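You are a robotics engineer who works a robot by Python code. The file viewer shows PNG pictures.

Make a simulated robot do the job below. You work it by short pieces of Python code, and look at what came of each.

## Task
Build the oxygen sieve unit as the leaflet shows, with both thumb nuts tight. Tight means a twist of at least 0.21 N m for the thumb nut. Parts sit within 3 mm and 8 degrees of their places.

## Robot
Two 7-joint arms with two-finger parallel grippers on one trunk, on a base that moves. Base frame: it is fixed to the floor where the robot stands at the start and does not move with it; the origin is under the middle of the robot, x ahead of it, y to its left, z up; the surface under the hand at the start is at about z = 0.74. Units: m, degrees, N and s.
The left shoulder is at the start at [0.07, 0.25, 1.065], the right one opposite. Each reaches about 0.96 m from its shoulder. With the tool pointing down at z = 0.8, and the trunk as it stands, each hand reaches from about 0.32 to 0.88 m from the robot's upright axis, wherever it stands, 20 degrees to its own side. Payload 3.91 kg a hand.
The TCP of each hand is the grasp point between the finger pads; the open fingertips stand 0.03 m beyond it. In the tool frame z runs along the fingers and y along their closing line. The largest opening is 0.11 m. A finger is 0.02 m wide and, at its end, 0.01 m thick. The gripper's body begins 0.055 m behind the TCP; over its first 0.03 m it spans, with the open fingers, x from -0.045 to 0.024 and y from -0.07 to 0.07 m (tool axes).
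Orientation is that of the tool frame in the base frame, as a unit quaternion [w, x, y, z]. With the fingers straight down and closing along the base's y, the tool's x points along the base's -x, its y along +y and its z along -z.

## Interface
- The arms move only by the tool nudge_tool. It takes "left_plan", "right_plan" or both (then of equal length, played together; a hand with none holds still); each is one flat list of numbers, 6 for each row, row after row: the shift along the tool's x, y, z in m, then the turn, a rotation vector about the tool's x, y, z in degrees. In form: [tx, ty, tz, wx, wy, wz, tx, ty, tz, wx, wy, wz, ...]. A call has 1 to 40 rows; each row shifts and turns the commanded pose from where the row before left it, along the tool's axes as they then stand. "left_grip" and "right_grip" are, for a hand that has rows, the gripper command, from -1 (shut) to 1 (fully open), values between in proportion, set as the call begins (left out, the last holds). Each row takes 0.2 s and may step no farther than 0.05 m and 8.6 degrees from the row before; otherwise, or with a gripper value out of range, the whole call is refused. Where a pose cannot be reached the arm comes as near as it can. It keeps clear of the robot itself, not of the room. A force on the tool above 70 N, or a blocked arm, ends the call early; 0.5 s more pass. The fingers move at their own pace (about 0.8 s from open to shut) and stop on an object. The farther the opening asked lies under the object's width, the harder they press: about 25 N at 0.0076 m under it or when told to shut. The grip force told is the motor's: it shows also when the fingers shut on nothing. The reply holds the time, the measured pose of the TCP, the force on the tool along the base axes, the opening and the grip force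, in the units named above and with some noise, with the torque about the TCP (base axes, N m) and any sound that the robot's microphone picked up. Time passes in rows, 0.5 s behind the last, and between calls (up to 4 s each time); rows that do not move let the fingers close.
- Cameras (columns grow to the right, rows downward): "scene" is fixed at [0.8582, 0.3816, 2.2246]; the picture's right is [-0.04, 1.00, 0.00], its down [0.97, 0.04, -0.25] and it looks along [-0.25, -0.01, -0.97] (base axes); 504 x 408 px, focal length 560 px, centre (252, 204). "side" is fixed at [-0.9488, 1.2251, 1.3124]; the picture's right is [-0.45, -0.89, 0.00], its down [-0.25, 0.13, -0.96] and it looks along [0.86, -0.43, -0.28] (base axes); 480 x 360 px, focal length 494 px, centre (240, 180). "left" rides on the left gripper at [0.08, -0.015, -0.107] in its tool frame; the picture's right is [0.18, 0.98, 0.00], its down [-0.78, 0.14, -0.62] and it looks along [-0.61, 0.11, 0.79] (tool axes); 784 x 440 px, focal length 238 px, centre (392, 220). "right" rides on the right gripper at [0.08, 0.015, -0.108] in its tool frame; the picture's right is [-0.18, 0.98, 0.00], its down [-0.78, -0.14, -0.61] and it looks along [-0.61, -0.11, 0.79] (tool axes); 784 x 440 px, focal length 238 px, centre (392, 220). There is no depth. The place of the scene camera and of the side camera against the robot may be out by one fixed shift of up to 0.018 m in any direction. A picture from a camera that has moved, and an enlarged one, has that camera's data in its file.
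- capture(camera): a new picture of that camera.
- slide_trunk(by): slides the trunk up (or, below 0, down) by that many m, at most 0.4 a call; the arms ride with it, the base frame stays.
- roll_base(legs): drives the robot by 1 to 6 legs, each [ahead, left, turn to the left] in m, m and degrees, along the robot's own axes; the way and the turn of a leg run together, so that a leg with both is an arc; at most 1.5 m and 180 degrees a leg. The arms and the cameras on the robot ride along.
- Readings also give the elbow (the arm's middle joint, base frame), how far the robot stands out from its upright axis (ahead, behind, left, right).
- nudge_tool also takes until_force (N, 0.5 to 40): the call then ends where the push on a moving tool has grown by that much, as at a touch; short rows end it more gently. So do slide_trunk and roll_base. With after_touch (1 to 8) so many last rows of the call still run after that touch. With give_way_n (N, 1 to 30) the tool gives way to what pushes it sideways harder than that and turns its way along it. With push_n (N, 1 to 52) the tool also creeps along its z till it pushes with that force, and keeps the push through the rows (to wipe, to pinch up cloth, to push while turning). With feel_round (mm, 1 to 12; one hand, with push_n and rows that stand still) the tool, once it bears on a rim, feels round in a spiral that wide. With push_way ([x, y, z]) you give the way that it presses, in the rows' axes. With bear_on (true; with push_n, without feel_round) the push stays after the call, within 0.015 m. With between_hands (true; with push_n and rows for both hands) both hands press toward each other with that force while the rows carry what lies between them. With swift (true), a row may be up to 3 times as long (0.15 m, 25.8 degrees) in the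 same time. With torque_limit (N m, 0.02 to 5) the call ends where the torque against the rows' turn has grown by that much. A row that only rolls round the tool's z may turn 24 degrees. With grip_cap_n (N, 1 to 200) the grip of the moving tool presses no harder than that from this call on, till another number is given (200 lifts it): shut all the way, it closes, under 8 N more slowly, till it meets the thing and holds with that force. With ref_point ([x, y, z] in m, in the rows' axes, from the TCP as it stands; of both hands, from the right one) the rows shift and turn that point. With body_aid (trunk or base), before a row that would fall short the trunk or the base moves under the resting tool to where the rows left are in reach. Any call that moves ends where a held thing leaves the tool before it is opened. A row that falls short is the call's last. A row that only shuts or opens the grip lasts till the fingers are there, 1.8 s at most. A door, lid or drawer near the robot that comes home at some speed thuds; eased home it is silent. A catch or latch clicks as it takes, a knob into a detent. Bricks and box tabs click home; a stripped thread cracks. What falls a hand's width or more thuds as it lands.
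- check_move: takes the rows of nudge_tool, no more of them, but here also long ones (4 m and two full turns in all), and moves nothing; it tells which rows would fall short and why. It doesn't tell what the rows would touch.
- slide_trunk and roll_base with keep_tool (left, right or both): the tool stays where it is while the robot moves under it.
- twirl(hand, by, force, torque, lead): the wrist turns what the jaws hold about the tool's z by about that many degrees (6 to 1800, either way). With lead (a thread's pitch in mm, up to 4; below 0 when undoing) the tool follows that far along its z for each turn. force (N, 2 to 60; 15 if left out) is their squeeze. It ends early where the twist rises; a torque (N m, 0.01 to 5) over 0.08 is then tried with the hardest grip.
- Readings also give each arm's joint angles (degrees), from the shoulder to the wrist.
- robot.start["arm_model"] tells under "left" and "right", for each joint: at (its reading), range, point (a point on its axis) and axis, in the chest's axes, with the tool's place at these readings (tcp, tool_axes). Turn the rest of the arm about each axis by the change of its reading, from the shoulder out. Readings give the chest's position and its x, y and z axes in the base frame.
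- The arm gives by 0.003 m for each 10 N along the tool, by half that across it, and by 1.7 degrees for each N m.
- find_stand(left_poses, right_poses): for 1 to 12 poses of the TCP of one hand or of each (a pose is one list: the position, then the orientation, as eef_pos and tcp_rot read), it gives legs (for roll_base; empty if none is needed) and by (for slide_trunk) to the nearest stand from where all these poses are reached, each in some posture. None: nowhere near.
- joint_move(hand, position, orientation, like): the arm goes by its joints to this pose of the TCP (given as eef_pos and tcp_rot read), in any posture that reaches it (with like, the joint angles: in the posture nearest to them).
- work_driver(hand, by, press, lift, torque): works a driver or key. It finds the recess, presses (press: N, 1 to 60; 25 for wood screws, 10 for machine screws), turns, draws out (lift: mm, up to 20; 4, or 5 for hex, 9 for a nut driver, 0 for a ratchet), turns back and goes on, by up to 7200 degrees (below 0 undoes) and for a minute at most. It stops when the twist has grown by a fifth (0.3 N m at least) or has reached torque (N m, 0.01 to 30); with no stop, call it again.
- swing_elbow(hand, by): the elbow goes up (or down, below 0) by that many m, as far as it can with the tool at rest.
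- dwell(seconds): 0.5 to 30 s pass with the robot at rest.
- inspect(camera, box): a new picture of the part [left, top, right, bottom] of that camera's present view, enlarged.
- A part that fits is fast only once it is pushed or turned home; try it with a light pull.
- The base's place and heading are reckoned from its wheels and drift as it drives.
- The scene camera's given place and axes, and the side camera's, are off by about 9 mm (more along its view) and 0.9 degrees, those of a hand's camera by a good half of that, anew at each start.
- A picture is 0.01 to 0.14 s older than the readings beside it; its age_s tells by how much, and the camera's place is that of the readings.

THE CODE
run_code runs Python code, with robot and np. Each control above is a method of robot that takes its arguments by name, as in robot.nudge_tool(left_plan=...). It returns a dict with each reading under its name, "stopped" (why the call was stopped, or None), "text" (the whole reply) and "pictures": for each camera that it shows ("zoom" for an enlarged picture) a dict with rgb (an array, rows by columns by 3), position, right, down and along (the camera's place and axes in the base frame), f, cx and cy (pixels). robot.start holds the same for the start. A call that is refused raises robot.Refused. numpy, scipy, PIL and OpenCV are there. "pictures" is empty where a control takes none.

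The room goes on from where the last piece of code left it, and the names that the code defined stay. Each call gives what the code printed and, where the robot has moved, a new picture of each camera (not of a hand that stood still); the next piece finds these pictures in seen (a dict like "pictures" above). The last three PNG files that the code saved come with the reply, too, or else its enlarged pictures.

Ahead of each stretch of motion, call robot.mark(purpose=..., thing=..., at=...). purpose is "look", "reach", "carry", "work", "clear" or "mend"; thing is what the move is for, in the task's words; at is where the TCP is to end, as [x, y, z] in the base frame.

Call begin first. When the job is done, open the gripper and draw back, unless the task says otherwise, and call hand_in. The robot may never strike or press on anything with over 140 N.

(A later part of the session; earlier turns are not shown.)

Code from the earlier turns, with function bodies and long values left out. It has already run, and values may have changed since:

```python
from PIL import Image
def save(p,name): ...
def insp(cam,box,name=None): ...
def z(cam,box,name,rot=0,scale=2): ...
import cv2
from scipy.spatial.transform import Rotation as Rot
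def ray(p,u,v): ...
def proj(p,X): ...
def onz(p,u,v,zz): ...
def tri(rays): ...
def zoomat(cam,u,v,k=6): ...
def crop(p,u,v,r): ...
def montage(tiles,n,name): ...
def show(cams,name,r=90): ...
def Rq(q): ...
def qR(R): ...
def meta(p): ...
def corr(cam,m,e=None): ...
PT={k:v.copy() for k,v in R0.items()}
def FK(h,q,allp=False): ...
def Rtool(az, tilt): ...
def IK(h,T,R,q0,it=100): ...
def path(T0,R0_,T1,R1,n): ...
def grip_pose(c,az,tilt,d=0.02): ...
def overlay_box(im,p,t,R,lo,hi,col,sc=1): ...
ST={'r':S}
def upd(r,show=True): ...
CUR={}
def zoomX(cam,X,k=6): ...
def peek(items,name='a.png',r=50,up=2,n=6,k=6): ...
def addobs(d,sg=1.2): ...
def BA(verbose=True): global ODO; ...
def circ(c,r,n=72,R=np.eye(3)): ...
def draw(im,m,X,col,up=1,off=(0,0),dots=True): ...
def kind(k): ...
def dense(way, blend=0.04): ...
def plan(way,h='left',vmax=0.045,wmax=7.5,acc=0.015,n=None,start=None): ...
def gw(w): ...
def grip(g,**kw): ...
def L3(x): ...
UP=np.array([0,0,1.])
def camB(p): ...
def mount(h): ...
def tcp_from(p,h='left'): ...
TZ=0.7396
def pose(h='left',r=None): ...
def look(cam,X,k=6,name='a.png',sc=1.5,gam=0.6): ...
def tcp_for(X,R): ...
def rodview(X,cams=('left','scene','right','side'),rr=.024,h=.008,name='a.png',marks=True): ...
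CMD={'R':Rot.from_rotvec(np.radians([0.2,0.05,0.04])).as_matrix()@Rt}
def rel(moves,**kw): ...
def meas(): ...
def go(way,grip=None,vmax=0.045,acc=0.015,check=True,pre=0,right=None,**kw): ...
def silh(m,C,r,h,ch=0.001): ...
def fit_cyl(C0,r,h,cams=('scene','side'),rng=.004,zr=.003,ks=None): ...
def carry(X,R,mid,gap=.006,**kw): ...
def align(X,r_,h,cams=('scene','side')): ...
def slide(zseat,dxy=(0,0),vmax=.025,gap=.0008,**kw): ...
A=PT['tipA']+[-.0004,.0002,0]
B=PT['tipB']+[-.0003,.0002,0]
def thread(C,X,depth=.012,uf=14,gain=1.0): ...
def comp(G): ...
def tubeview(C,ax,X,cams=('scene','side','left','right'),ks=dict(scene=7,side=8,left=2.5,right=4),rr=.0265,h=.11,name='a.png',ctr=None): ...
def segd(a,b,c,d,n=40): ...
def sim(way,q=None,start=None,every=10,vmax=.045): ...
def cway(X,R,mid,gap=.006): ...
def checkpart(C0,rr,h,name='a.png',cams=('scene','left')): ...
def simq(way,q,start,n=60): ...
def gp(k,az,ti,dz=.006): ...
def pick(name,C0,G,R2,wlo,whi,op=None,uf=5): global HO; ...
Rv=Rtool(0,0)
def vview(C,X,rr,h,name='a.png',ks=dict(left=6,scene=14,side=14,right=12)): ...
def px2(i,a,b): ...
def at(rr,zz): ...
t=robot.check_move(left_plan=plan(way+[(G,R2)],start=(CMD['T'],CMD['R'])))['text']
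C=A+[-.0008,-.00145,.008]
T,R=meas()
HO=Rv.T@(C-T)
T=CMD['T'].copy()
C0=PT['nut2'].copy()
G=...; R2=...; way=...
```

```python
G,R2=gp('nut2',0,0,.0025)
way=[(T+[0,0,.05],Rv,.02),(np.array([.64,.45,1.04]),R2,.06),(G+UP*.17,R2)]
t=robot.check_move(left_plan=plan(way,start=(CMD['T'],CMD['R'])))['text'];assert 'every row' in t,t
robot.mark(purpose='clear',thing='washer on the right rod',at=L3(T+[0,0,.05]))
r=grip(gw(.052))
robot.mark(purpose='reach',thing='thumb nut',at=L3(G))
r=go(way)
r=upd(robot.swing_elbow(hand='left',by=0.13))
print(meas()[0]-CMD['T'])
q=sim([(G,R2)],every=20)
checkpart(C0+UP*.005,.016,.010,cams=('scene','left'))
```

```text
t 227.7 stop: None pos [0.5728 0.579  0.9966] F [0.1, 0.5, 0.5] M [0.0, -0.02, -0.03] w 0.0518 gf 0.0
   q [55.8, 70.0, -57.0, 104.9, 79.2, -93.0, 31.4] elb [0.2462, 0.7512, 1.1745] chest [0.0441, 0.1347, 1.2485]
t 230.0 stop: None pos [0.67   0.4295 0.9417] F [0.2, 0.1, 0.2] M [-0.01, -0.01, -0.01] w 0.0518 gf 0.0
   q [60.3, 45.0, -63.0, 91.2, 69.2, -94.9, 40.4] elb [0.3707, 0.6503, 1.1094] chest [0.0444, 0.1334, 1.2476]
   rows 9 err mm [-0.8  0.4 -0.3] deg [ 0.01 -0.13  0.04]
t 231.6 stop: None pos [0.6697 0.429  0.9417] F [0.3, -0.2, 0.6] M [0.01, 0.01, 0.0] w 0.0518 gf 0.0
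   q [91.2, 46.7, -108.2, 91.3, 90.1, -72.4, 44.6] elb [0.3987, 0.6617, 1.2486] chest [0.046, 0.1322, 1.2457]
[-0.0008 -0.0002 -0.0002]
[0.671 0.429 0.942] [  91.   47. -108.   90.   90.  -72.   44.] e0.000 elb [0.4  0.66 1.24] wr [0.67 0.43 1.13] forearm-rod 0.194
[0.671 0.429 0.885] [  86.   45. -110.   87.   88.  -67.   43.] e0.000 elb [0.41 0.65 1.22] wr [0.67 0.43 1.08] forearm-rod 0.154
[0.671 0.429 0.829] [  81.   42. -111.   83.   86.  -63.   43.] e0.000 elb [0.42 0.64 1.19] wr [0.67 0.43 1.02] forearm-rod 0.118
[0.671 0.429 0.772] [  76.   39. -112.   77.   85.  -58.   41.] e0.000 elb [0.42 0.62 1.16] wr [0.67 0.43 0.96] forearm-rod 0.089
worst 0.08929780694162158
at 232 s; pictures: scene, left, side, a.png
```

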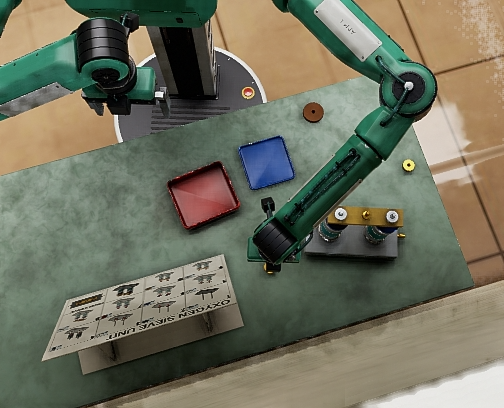

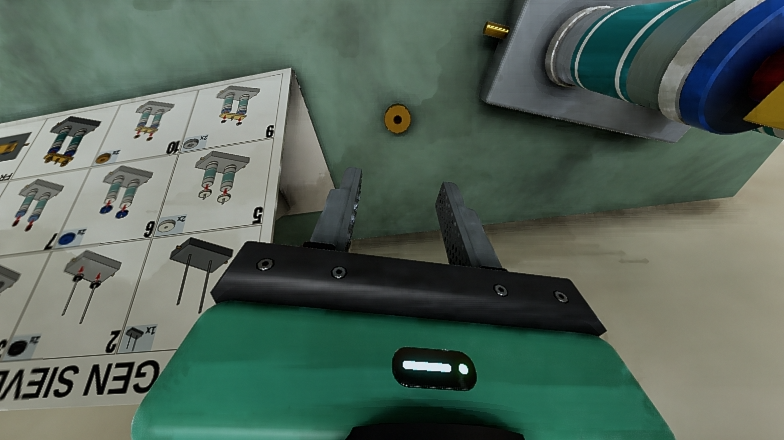

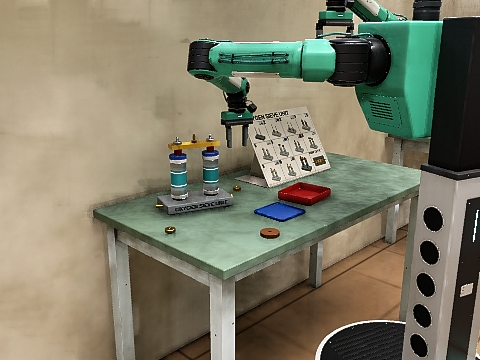

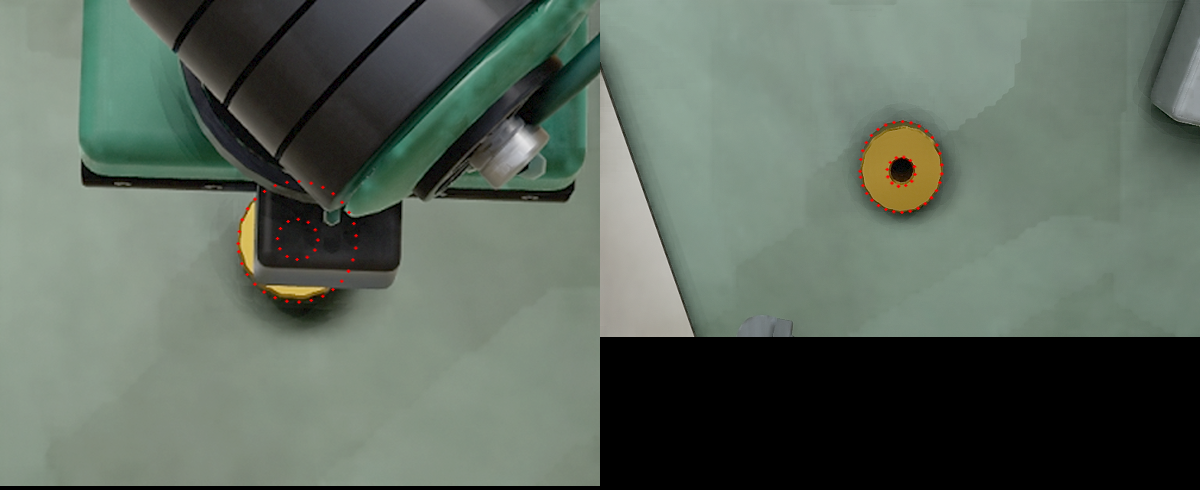

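```python
ch=np.array(ST['r']['chest position']);CA=np.array(ST['r']['chest axes']).T
_,_,pts,axs=FK('left',q,True);P=pts@CA.T+ch
ur=(B-A)/np.linalg.norm(B-A);vr=np.cross(UP,ur)
e1=A-ur*.027+vr*.02;e2=A-ur*.027-vr*.02;e1[2]=e2[2]=.9653
print(P[3],P[4],P[5])
print('bridge end',segd(P[4],P[5],e1,e2),'bridge side',segd(P[4],P[5],e1,e1+ur*.17),'rod',segd(P[4],P[5],A,A-UP*.03))
```

```text
[0.4226 0.619  1.1603] [0.5106 0.5687 1.0959] [0.6711 0.4286 0.9621]
bridge end 0.08210350867452768 bridge side 0.08878218618271823 rod 0.08334044764271228
at 232 s; pictures: none, as the robot has not moved
```

```python
r=go([(comp(G+UP*.025),R2)],vmax=.035,acc=.012)
q=sim([(G,R2)],every=60)
_,_,pts,axs=FK('left',q,True);P=pts@CA.T+ch
print('bridge end',segd(P[4],P[5],e1,e2),'rod',segd(P[4],P[5],A,A-UP*.03))
T,R=meas();print(T-G)
peek([('left','nut2')],r=110,up=2)
```

```text
t 233.5 stop: None pos [0.6733 0.4291 0.7976] F [0.5, 0.2, 0.6] M [0.02, -0.02, 0.01] w 0.0518 gf 0.0
   q [78.3, 40.8, -111.1, 80.0, 85.2, -60.0, 42.3] elb [0.4174, 0.6297, 1.1767] chest [0.046, 0.1321, 1.2462]
   rows 7 err mm [1.2 0.8 1. ] deg [-0.01 -0.29  0.08]
[0.672 0.429 0.798] [  78.   41. -111.   79.   86.  -60.   42.] e0.000 elb [0.42 0.63 1.17] wr [0.67 0.43 0.99] forearm-rod 0.101
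[0.671 0.429 0.772] [  76.   39. -111.   77.   85.  -58.   41.] e0.000 elb [0.42 0.62 1.16] wr [0.67 0.43 0.96] forearm-rod 0.089
worst 0.08924424917263866
bridge end 0.08162050580627725 rod 0.08286368394564299
[0.002  0.0009 0.0262]
at 233 s; pictures: scene, left, side, a.png
```

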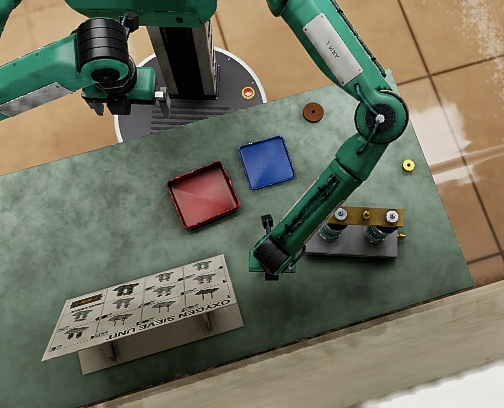

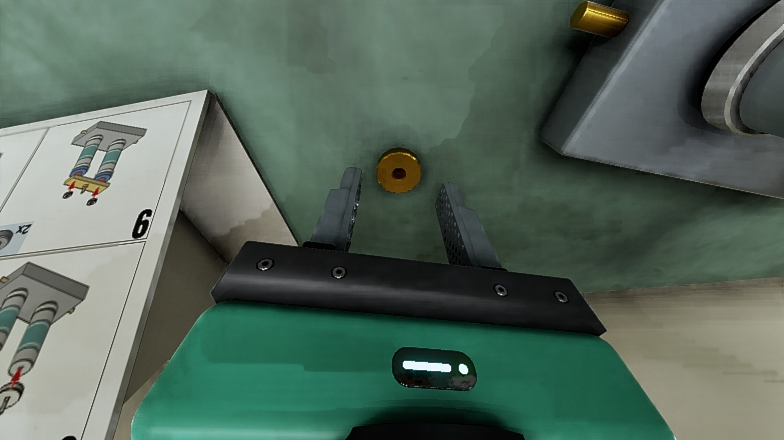

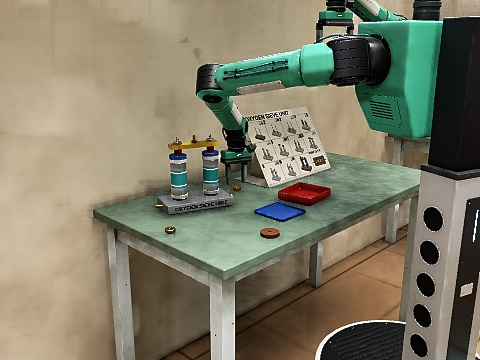

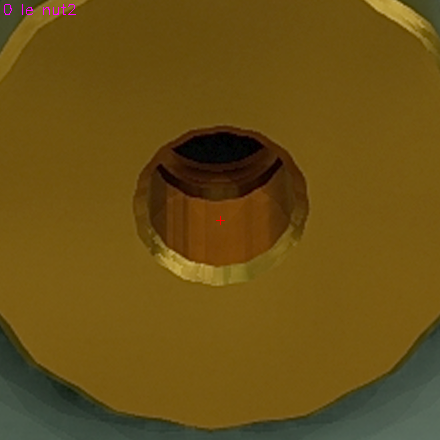

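```python
pick('thumb nut',C0,G+[.0002,0,0],R2,.028,.035)
Tc,Rc=pose()
peek([('left',Tc+Rc@[0,0,HO[2]-.0155])],r=130,up=2,k=5)
look('left',Tc+Rc@[0,0,.02],6,'b.png');
```

```text
t 234.9 stop: None pos [0.6708 0.4286 0.771 ] F [0.0, -0.3, 0.0] M [-0.02, -0.01, 0.0] w 0.0518 gf 0.0
   q [75.7, 39.4, -111.0, 77.5, 84.3, -58.2, 42.0] elb [0.4184, 0.6243, 1.1592] chest [0.046, 0.132, 1.2462]
   rows 4 err mm [0.8 0.3 0.4] deg [ 0.01 -0.25  0.1 ]
t 235.6 stop: None pos [0.6708 0.4289 0.7708] F [0.8, -0.1, 0.4] M [-0.01, 0.01, -0.02] w 0.031 gf 25.4
   q [75.6, 39.4, -110.9, 77.4, 84.4, -58.2, 41.8] elb [0.4184, 0.6243, 1.1592] chest [0.0459, 0.1321, 1.2462]
HO [ 0.0002 -0.      0.032 ]
at 236 s; pictures: scene, left, side, a.png, b.png
```

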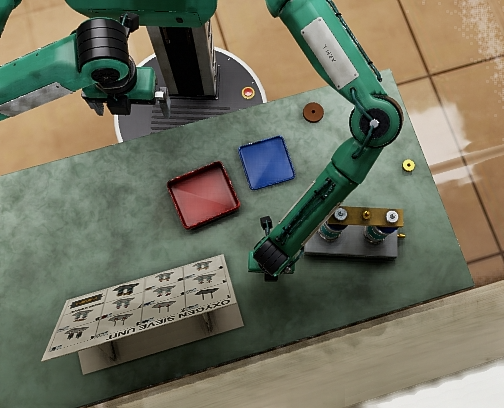

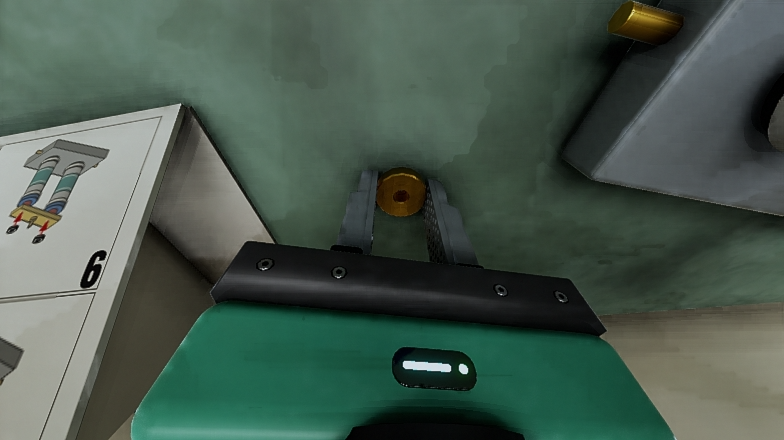

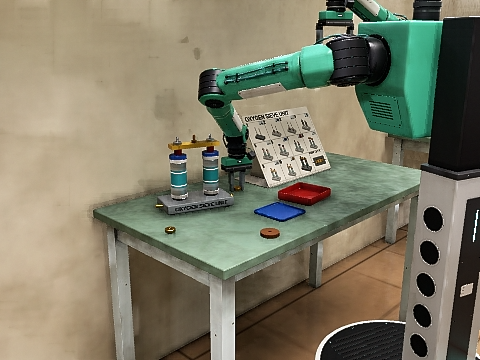

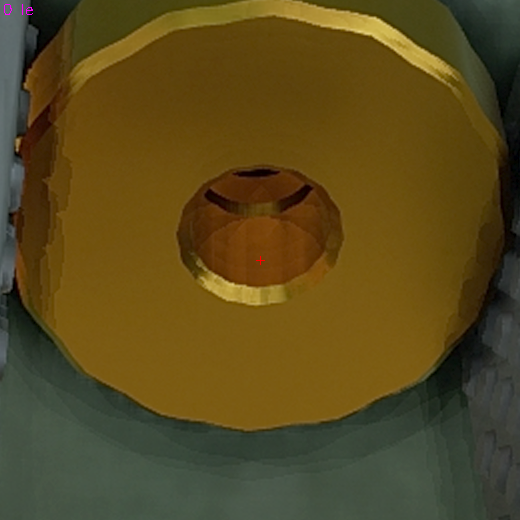

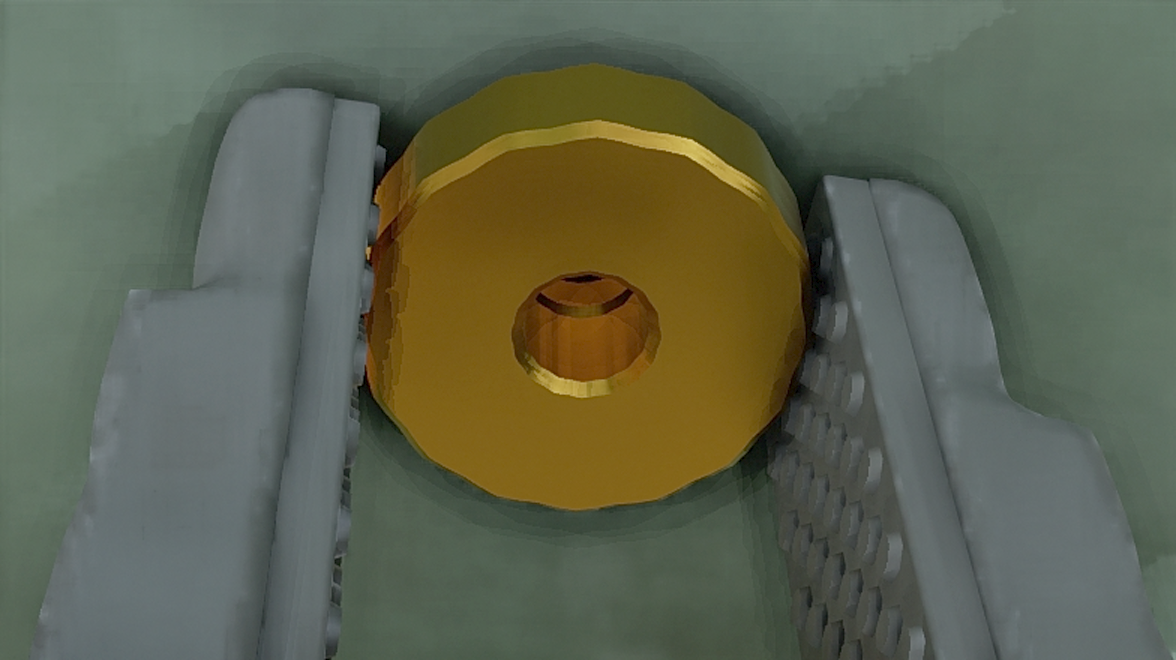

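```python
HO[0]=.0006
T=CMD['T'].copy();Rn=Rtool(90,0)
way=cway(A,Rn,[(T+[0,0,.12],Rtool(5,0)),(np.array([.64,.46,1.075]),Rtool(55,0),.06)],gap=.005)
q=sim(way,every=15)
robot.mark(purpose='carry',thing='thumb nut onto the right rod',at=L3(tcp_for(A,Rn)))
r=go(way)
T,R=meas();C=T+R@HO;print(C-A)
def nview(C,X,name='a.png',ks=dict(left=6,scene=14,side=16,right=14)):
    tiles=[];CUR.clear()
    for cam in ('left','scene','side','right'):
        o=zoomX(cam,X+UP*.006,ks[cam])
        if o is None: continue
        zp,u,v=o;m=corr(cam,meta(zp));sc=800/zp['rgb'].shape[1]
        im=cv2.resize(zp['rgb'].astype(np.uint8),None,fx=sc,fy=sc,interpolation=cv2.INTER_CUBIC);im=(255*(im/255.)**.6).astype(np.uint8)
        draw(im,m,circ(C,.011,30),(255,0,0),sc);draw(im,m,circ(C+UP*.005,.016,40),(255,0,255),sc);draw(im,m,circ(C+UP*.0143,.016,40),(0,0,255),sc);draw(im,m,circ(C+UP*.015,.005,12),(0,0,255),sc)
        draw(im,m,circ(X,.0028,10),(0,255,0),sc)
        for d in(.005,.0167): draw(im,m,circ(X-UP*d,.004,10),(0,255,255),sc)
        draw(im,m,circ(X-UP*.0175,.0137,30),(0,255,255),sc)
        t=np.zeros((650,800,3),np.uint8);t[:min(650,im.shape[0])]=im[:650];tiles.append(t)
    montage(tiles,2,name)
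nview(C,A)
```

```text
[0.671 0.428 0.771] [  75.   39. -111.   77.   85.  -58.   41.] e0.000 elb [0.42 0.62 1.16] wr [0.67 0.43 0.96] forearm-rod 0.089
[0.669 0.43  0.893] [  86.   45. -109.   88.   88.  -68.   49.] e0.000 elb [0.41 0.65 1.22] wr [0.67 0.43 1.08] forearm-rod 0.158
[0.65  0.449 1.013] [  97.   52. -106.   96.   93.  -79.   81.] e0.000 elb [0.37 0.68 1.27] wr [0.65 0.45 1.2 ] forearm-rod 0.240
[0.612 0.511 1.074] [ 103.   62. -105.  102.   95.  -86.  109.] e0.000 elb [0.31 0.73 1.29] wr [0.61 0.51 1.26] forearm-rod 0.280
[0.574 0.579 1.027] [ 101.   72. -108.  105.   91.  -82.  122.] e0.000 elb [0.25 0.75 1.27] wr [0.57 0.58 1.22] forearm-rod 0.227
worst 0.08872602842317902
t 239.6 stop: None pos [0.5719 0.5775 1.0282] F [0.5, 0.5, -0.4] M [0.0, 0.03, -0.01] w 0.0309 gf 25.4
   q [101.5, 72.2, -108.1, 105.7, 91.1, -82.1, 122.6] elb [0.2484, 0.7542, 1.2699] chest [0.0448, 0.1335, 1.2483]
   rows 18 err mm [-1.9 -1.5  1.1] deg [ 0.22 -0.15 -0.35]
[-0.0018 -0.0013  0.0061]
at 240 s; pictures: scene, left, side, a.png
```

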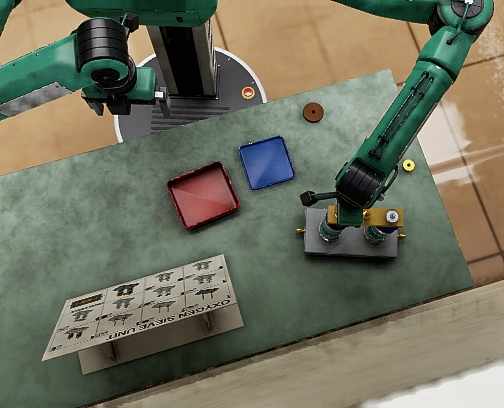

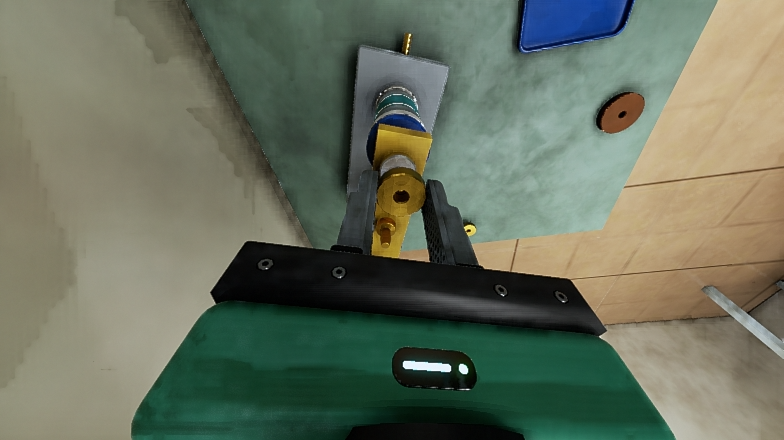

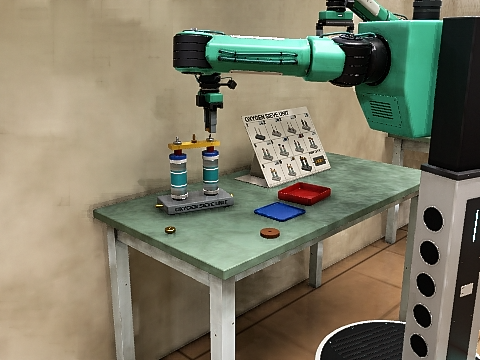

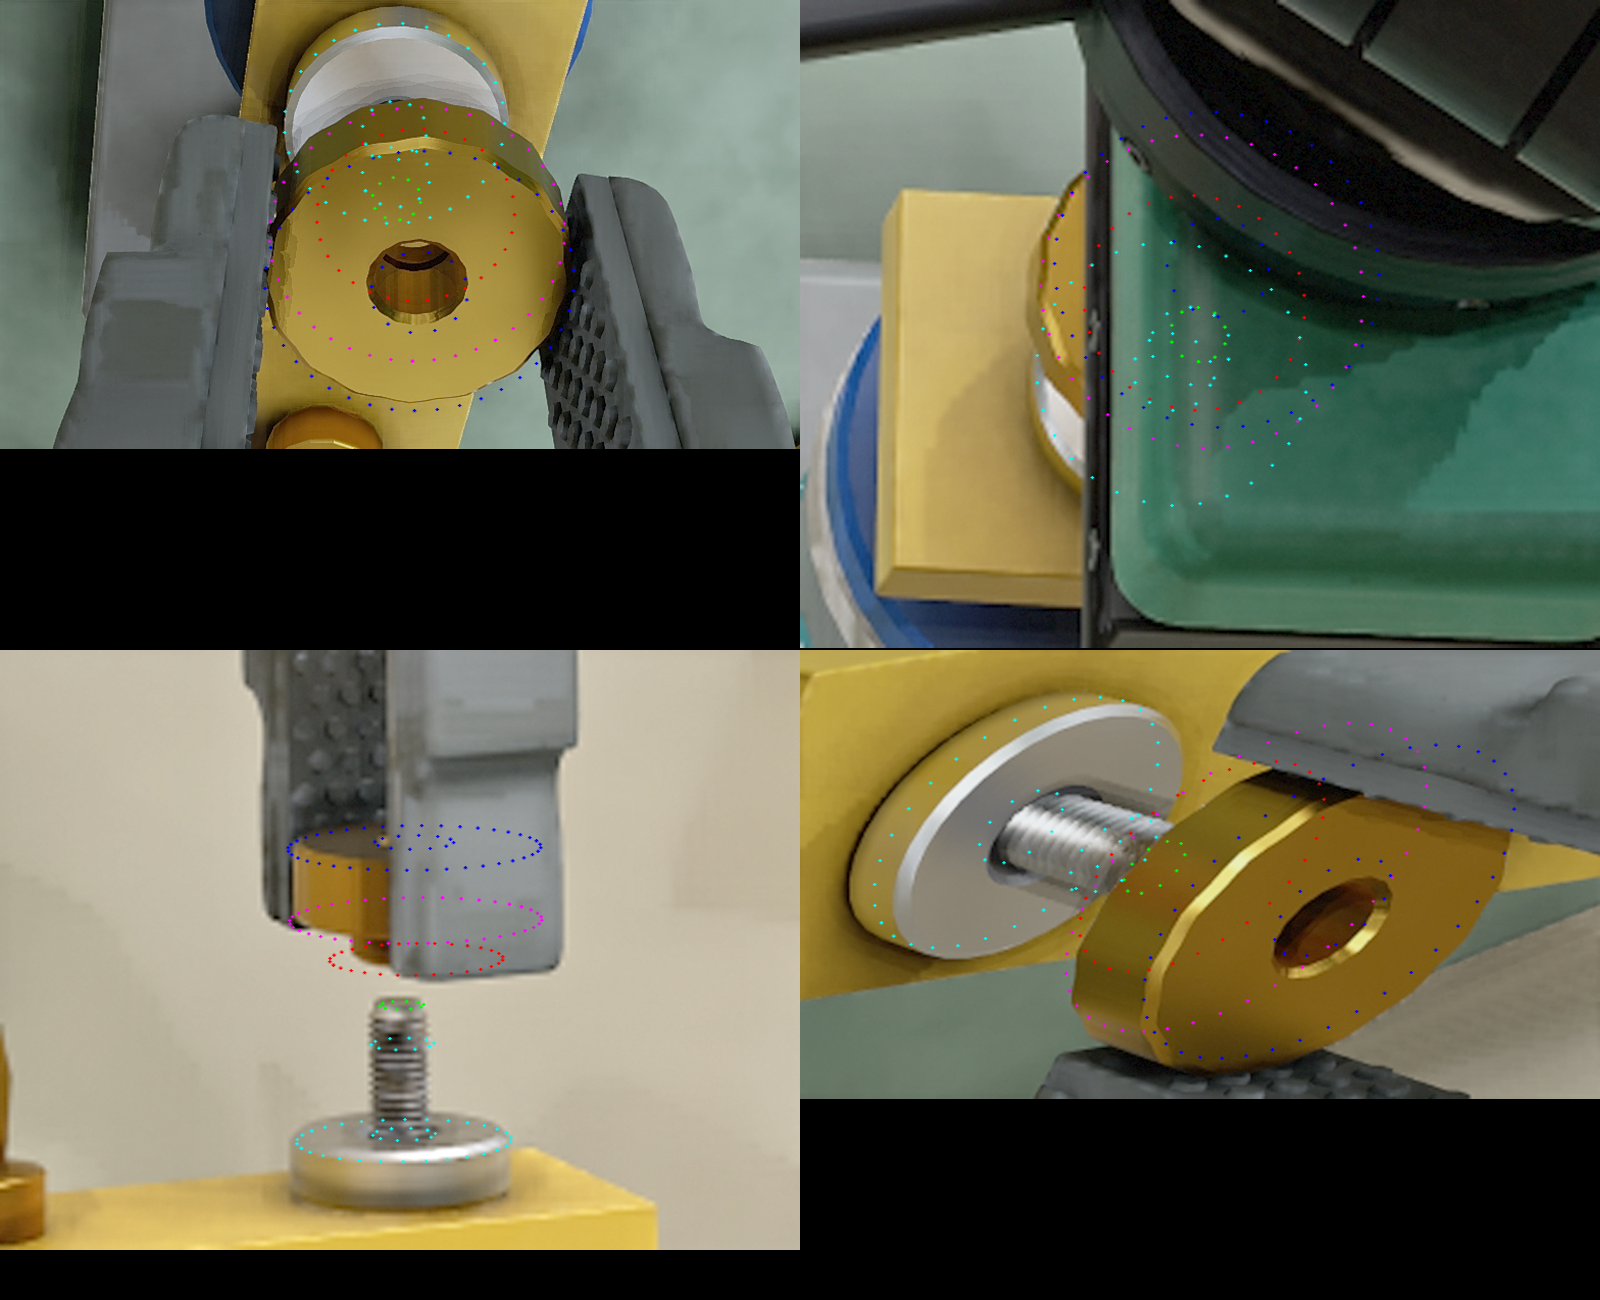

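```python
def solve_off(X,obs,ks=dict(left=6,scene=14,side=16,right=14)):
    J=[];y=[];CUR.clear()
    for cam,(du,dv) in obs.items():
        zp,u,v=zoomX(cam,X,ks[cam]);m=corr(cam,meta(zp));sc=800/zp['rgb'].shape[1]
        Jc=np.stack([(proj(m,X+e*.001)-proj(m,X))*sc for e in np.eye(3)],1)
        s=np.linalg.norm(Jc,axis=1)
        if du is not None: J.append(Jc[0]/s[0]);y.append(du/s[0])
        if dv is not None: J.append(Jc[1]/s[1]);y.append(dv/s[1])
    J=np.array(J);y=np.array(y);d=np.linalg.lstsq(J,y,rcond=None)[0];print('d mm',d.round(2),'res mm',(J@d-y).round(2));return d/1000
d=solve_off(C+UP*.015,dict(scene=(-14.5,None),side=(8,0),left=(-2,-12),right=(-27,16)))
print((C+d-A)*1000)
```

```text
d mm [ 0.98 -1.55 -0.17] res mm [-0.14  0.02 -0.11 -0.47 -0.26  0.3  -0.42]
[-0.8169 -2.8834  5.936 ]
at 240 s; pictures: 884_zoom.png, 886_zoom.png, 888_zoom.png
```

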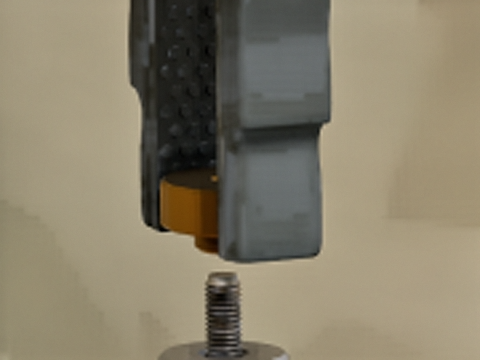

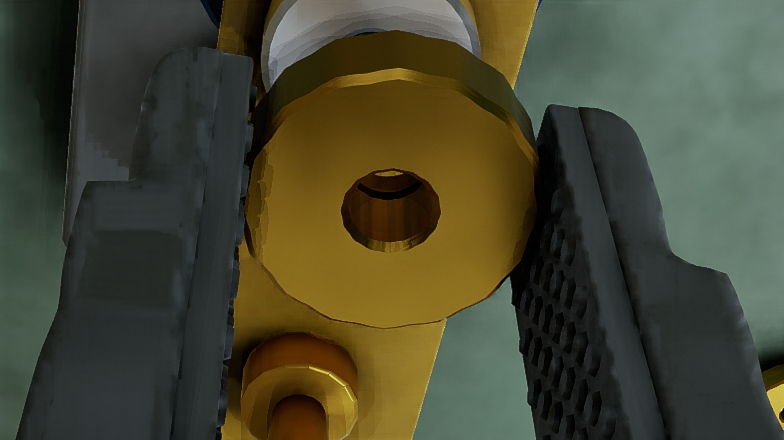

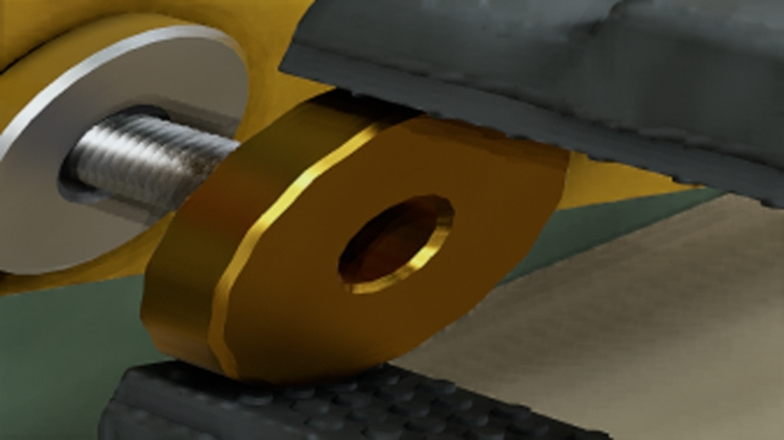

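```python
C=A+[-.0009,-.0028,.0059]
T,R=meas();HO=Rn.T@(C-T);print(HO)
T=CMD['T'].copy();R=CMD['R']
p1=T+[.0008,.0027,-.003]
rows=list(R.T@(p1-T))+[0,0,0]+[0,0,.002,0,0,0]*5
r=upd(robot.nudge_tool(left_plan=[round(float(x),6) for x in rows],until_force=4))
Tm,Rm=meas();CMD['T']=np.r_[p1[:2],Tm[2]]
C=Tm+Rm@HO;print((C-A)*1000)
nview(C,A)
```

```text
[ 0.0019 -0.001   0.0322]
t 241.4 stop: stopped in row 6 (left hand): the force on the tool changed by as much as was asked; the commanded pose now lies on the row's line, as far along as the tool got pos [0.5741 0.5809 1.0163] F [-0.9, -1.7, -0.7] M [0.0, 0.05, -0.01] w 0.0309 gf 24.8
   q [100.3, 72.1, -108.2, 105.1, 90.5, -80.9, 122.0] elb [0.2501, 0.7581, 1.2698] chest [0.0448, 0.1335, 1.2482]
[ 1.4382  0.9226 -5.4246]
at 241 s; pictures: scene, left, side, a.png
```

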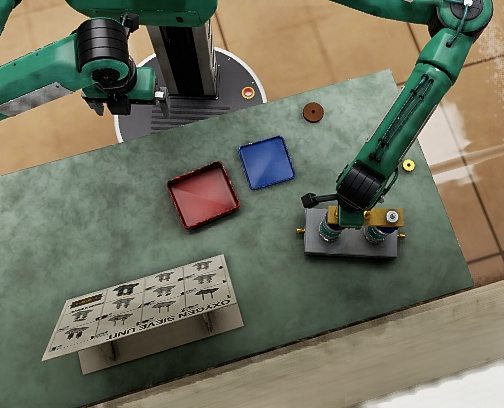

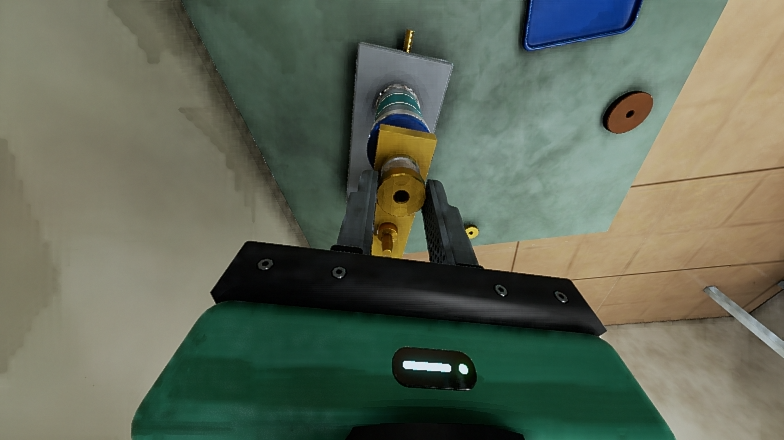

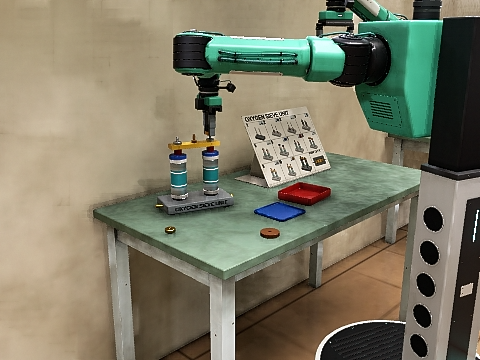

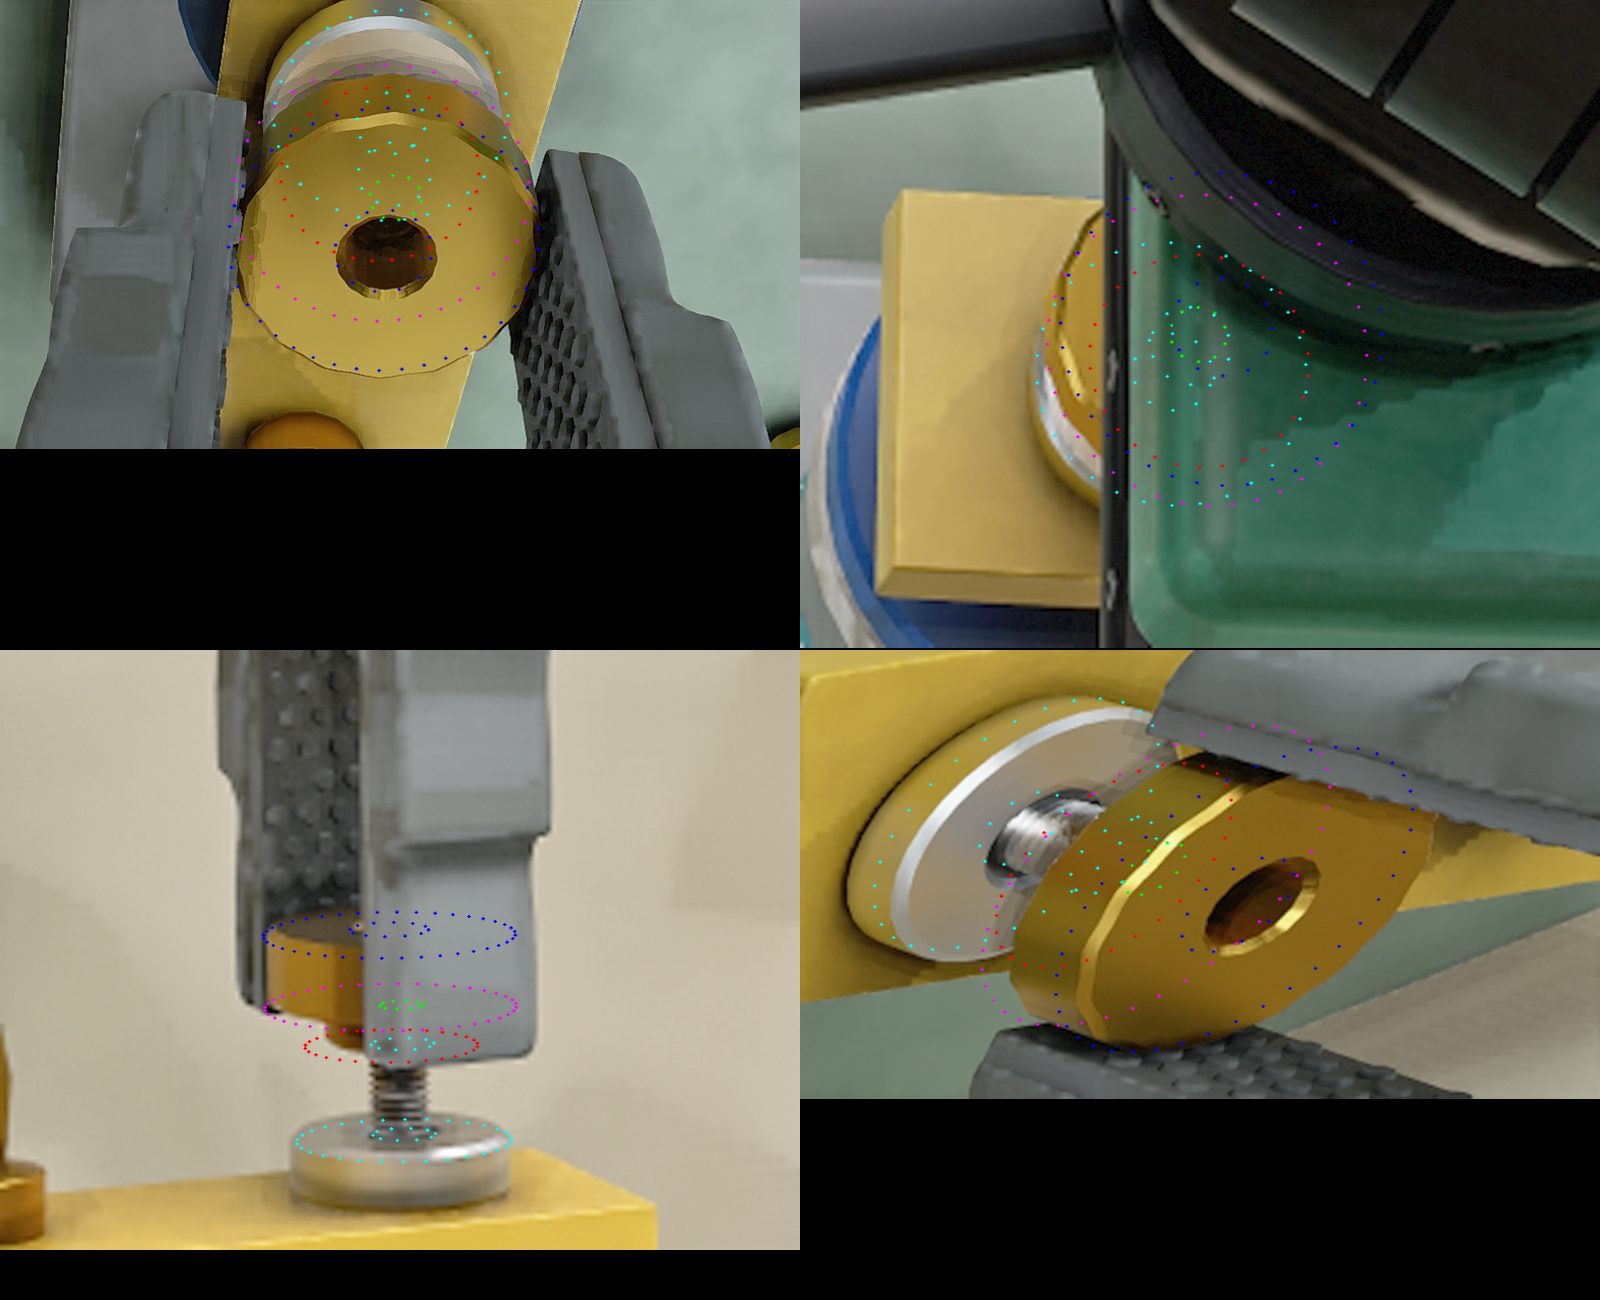

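```python
robot.mark(purpose='work',thing='screw the thumb nut on the right rod',at=L3(CMD['T']-UP*.011))
R=CMD['R']
rows=list(R.T@np.array([-.0003,-.0005,0]))+[0,0,0]+[0,0,0,0,0,10]+[0,0,0,0,0,22]*11+[0,0,0,0,0,12]
r=upd(robot.nudge_tool(left_plan=[round(float(x),6) for x in rows],push_n=4,torque_limit=0.15,ref_point=[.0007,0,0]))
print(r['text'].split('\n')[-3:])
Tm,Rm=meas();print(Tm,(Tm-A)*1000)
def nutside(X,name='a.png'):
    a,_=look('side',X,20,None,sc=1.6);b,_=look('right',X,14,None,sc=1)
    t=np.zeros((576,768+784,3),np.uint8);t[:a.shape[0],:a.shape[1]]=a[:576,:768];t[:b.shape[0],768:768+b.shape[1]]=b
    Image.fromarray(t).save(name)
nutside(A-UP*.005)
```

```text
t 244.8 stop: None pos [0.5723 0.5787 1.009 ] F [-5.9, -0.5, 3.3] M [-0.01, 0.14, 0.01] w 0.0309 gf 25.3
   q [88.0, 72.7, -94.6, 105.1, 87.6, -83.7, -141.7] elb [0.2456, 0.7564, 1.2393] chest [0.0435, 0.1328, 1.2475]
['stands out: [0.637, 0.29, 0.7, 0.373]', 'chest position: [0.0435, 0.1328, 1.2475]', 'chest axes: [[1.0, 0.0005, -0.0024], [-0.0005, 1.0, -0.0013], [0.0024, 0.0013, 1.0]]']
[0.5722 0.5789 1.0096] [-1.7971  0.7476 19.631 ]
at 245 s; pictures: scene, left, side, a.png
```

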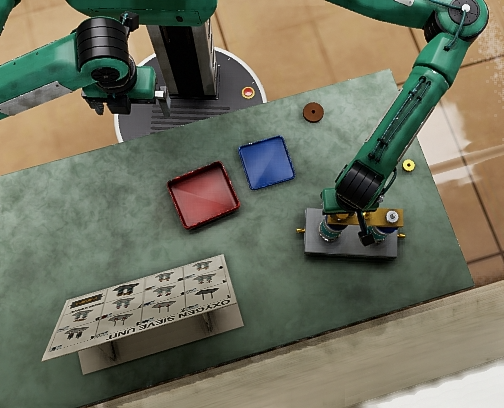

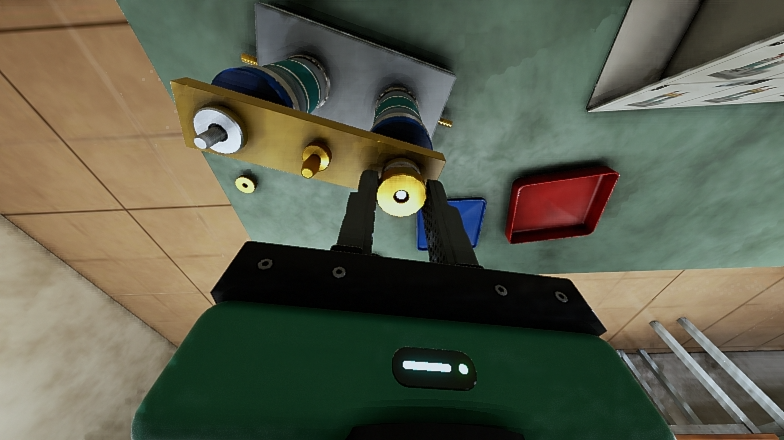

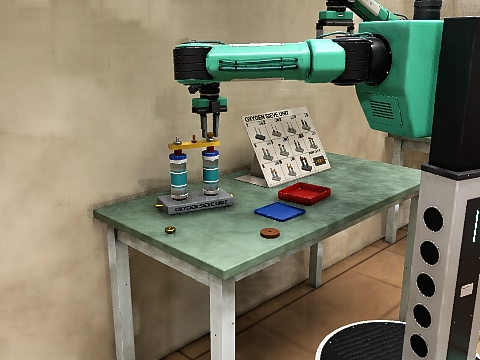

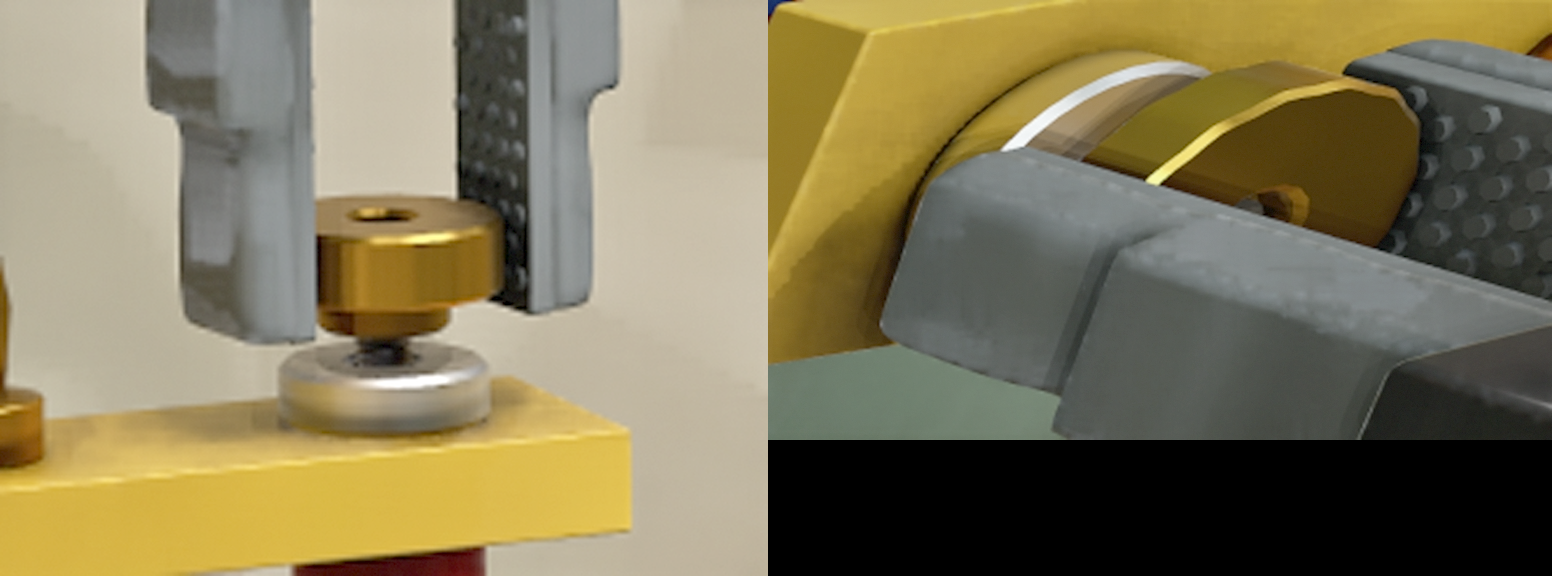

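```python
CMD['R']=Rtool(90-264,0)
def still(n=3,**kw):
    return upd(robot.nudge_tool(left_plan=[0.]*(6*n),**kw))
def roll_rows(ang,shift=(0,0,0),dz=0,step=23):
    n=int(np.ceil(abs(ang)/step))+1
    w=np.ones(n);w[0]=w[-1]=.5;w/=w.sum()
    R=CMD['R'].copy();rows=[]
    for i,x in enumerate(w):
        rows+=list(R.T@(np.array(shift)*x)+[0,0,dz*x])+[0,0,ang*x];R=R@Rot.from_euler('z',ang*x,degrees=True).as_matrix()
    return [round(float(v),6) for v in rows],R
def nutz(X,name=None):
    CUR.clear();zp,u,v=zoomX('side',X-UP*.005,20);m=corr('side',meta(zp))
    im=cv2.resize(zp['rgb'].astype(np.uint8),None,fx=1.6,fy=1.6,interpolation=cv2.INTER_CUBIC);im=(255*(im/255.)**.6).astype(np.uint8)
    for k in range(-20,8):
        a=proj(m,X+UP*k*.001+np.array([-.0147,.006,0]))*1.6
        cv2.line(im,(int(a[0])-(10 if k%5==0 else 4),int(a[1])),(int(a[0]),int(a[1])),(255,0,0),1)
        if k%5==0: cv2.putText(im,str(k),(int(a[0])+3,int(a[1])+4),0,.4,(0,0,255),1)
    if name: Image.fromarray(im).save(name)
    return im
im0=nutz(A)
r=grip(gw(.041))
Tm,_=meas();print('open',(Tm-A)*1000)
sh=np.r_[(A-Tm)[:2]*.8,0]
rows,R=roll_rows(-280,shift=sh)
r=upd(robot.nudge_tool(left_plan=rows));CMD['R']=R
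Tm,_=meas();print('back',(Tm-A)*1000)
im1=nutz(A)
montage([im0,im1],2,'a.png')
```

```text
t 246.2 stop: None pos [0.5726 0.5785 1.0088] F [0.8, -0.6, 0.5] M [0.0, 0.0, 0.03] w 0.0411 gf 0.0
   q [88.1, 72.8, -94.5, 105.3, 87.7, -83.8, -141.9] elb [0.2465, 0.7593, 1.2414] chest [0.0448, 0.1339, 1.2468]
open [-1.6185  0.6954 18.9243]
t 249.5 stop: None pos [0.5752 0.5794 1.0063] F [-0.5, -0.2, 0.1] M [0.01, 0.0, 0.0] w 0.0411 gf 0.0
   q [85.6, 72.4, -91.8, 104.7, 86.9, -84.3, 138.8] elb [0.2465, 0.7572, 1.2383] chest [0.0446, 0.1341, 1.247]
back [ 1.4429  0.9089 16.9515]
at 249 s; pictures: scene, left, side, a.png
```

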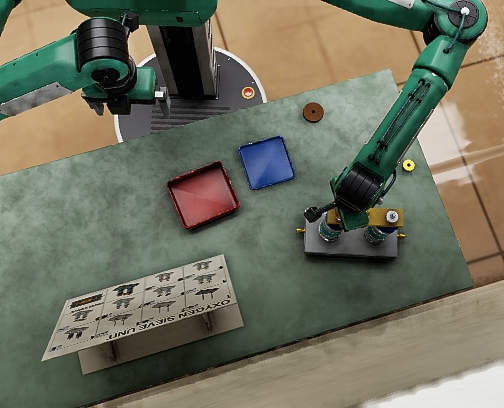

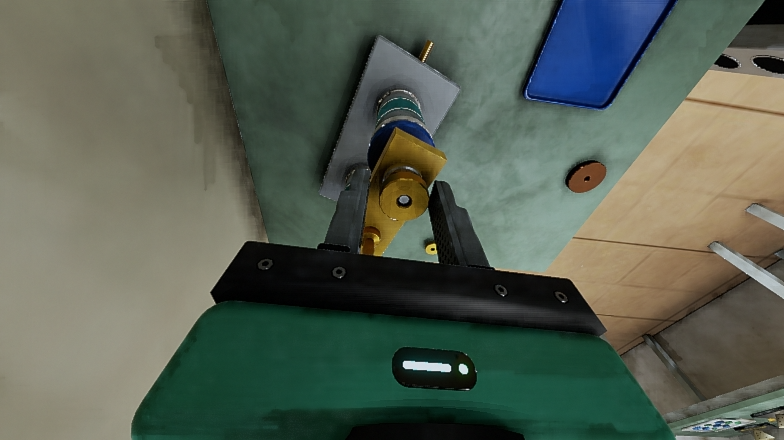

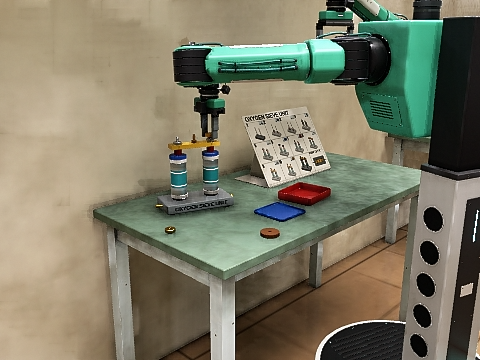

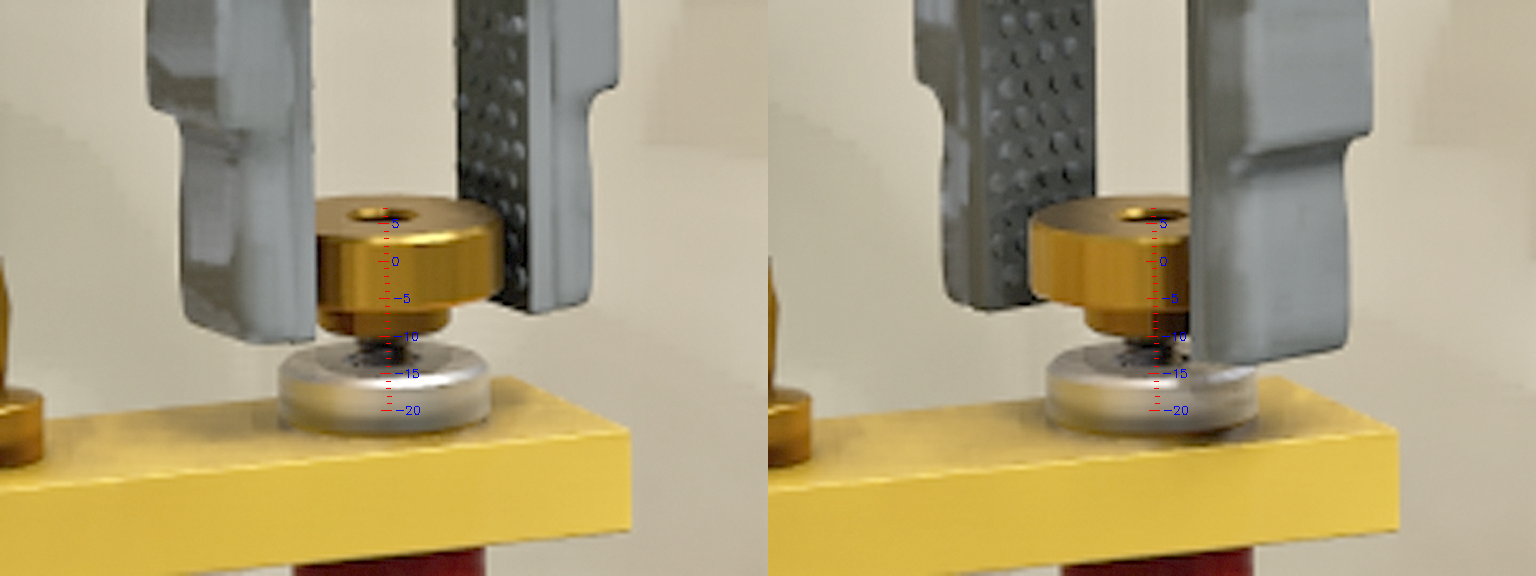

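```python
R=CMD['R']
rows=list(R.T@np.array([-.0012,-.0006,.002]))+[0,0,0]+[0.]*18
r=upd(robot.nudge_tool(left_plan=[round(float(x),6) for x in rows],left_grip=-1))
Tm,_=meas();print('grip',(Tm-A)*1000)
assert np.linalg.norm(r['left_contact_force'])<10
rows,R=roll_rows(290)
r=upd(robot.nudge_tool(left_plan=rows,push_n=2,torque_limit=0.15))
assert not r['stopped']
CMD['R']=R
Tm,_=meas();print('turned',(Tm-A)*1000)
im2=nutz(A)
montage([im1,im2],2,'a.png')
```

```text
t 250.3 stop: None pos [0.5724 0.5777 1.0075] F [-1.5, 0.5, 0.4] M [0.02, 0.0, 0.0] w 0.0303 gf 24.7
   q [85.6, 72.6, -91.8, 105.1, 87.0, -84.5, 138.5] elb [0.2488, 0.7592, 1.2376] chest [0.0449, 0.1344, 1.247]
grip [-1.2394  0.0897 17.6669]
t 253.8 stop: None pos [0.5727 0.5785 1.0068] F [-1.7, 3.0, 2.4] M [0.02, 0.05, 0.03] w 0.0306 gf 24.9
   q [77.1, 72.4, -81.7, 104.9, 84.9, -87.0, -151.8] elb [0.2489, 0.7533, 1.2168] chest [0.0443, 0.1342, 1.2471]
turned [-0.6079  0.2381 17.152 ]
at 254 s; pictures: scene, left, side, a.png
```

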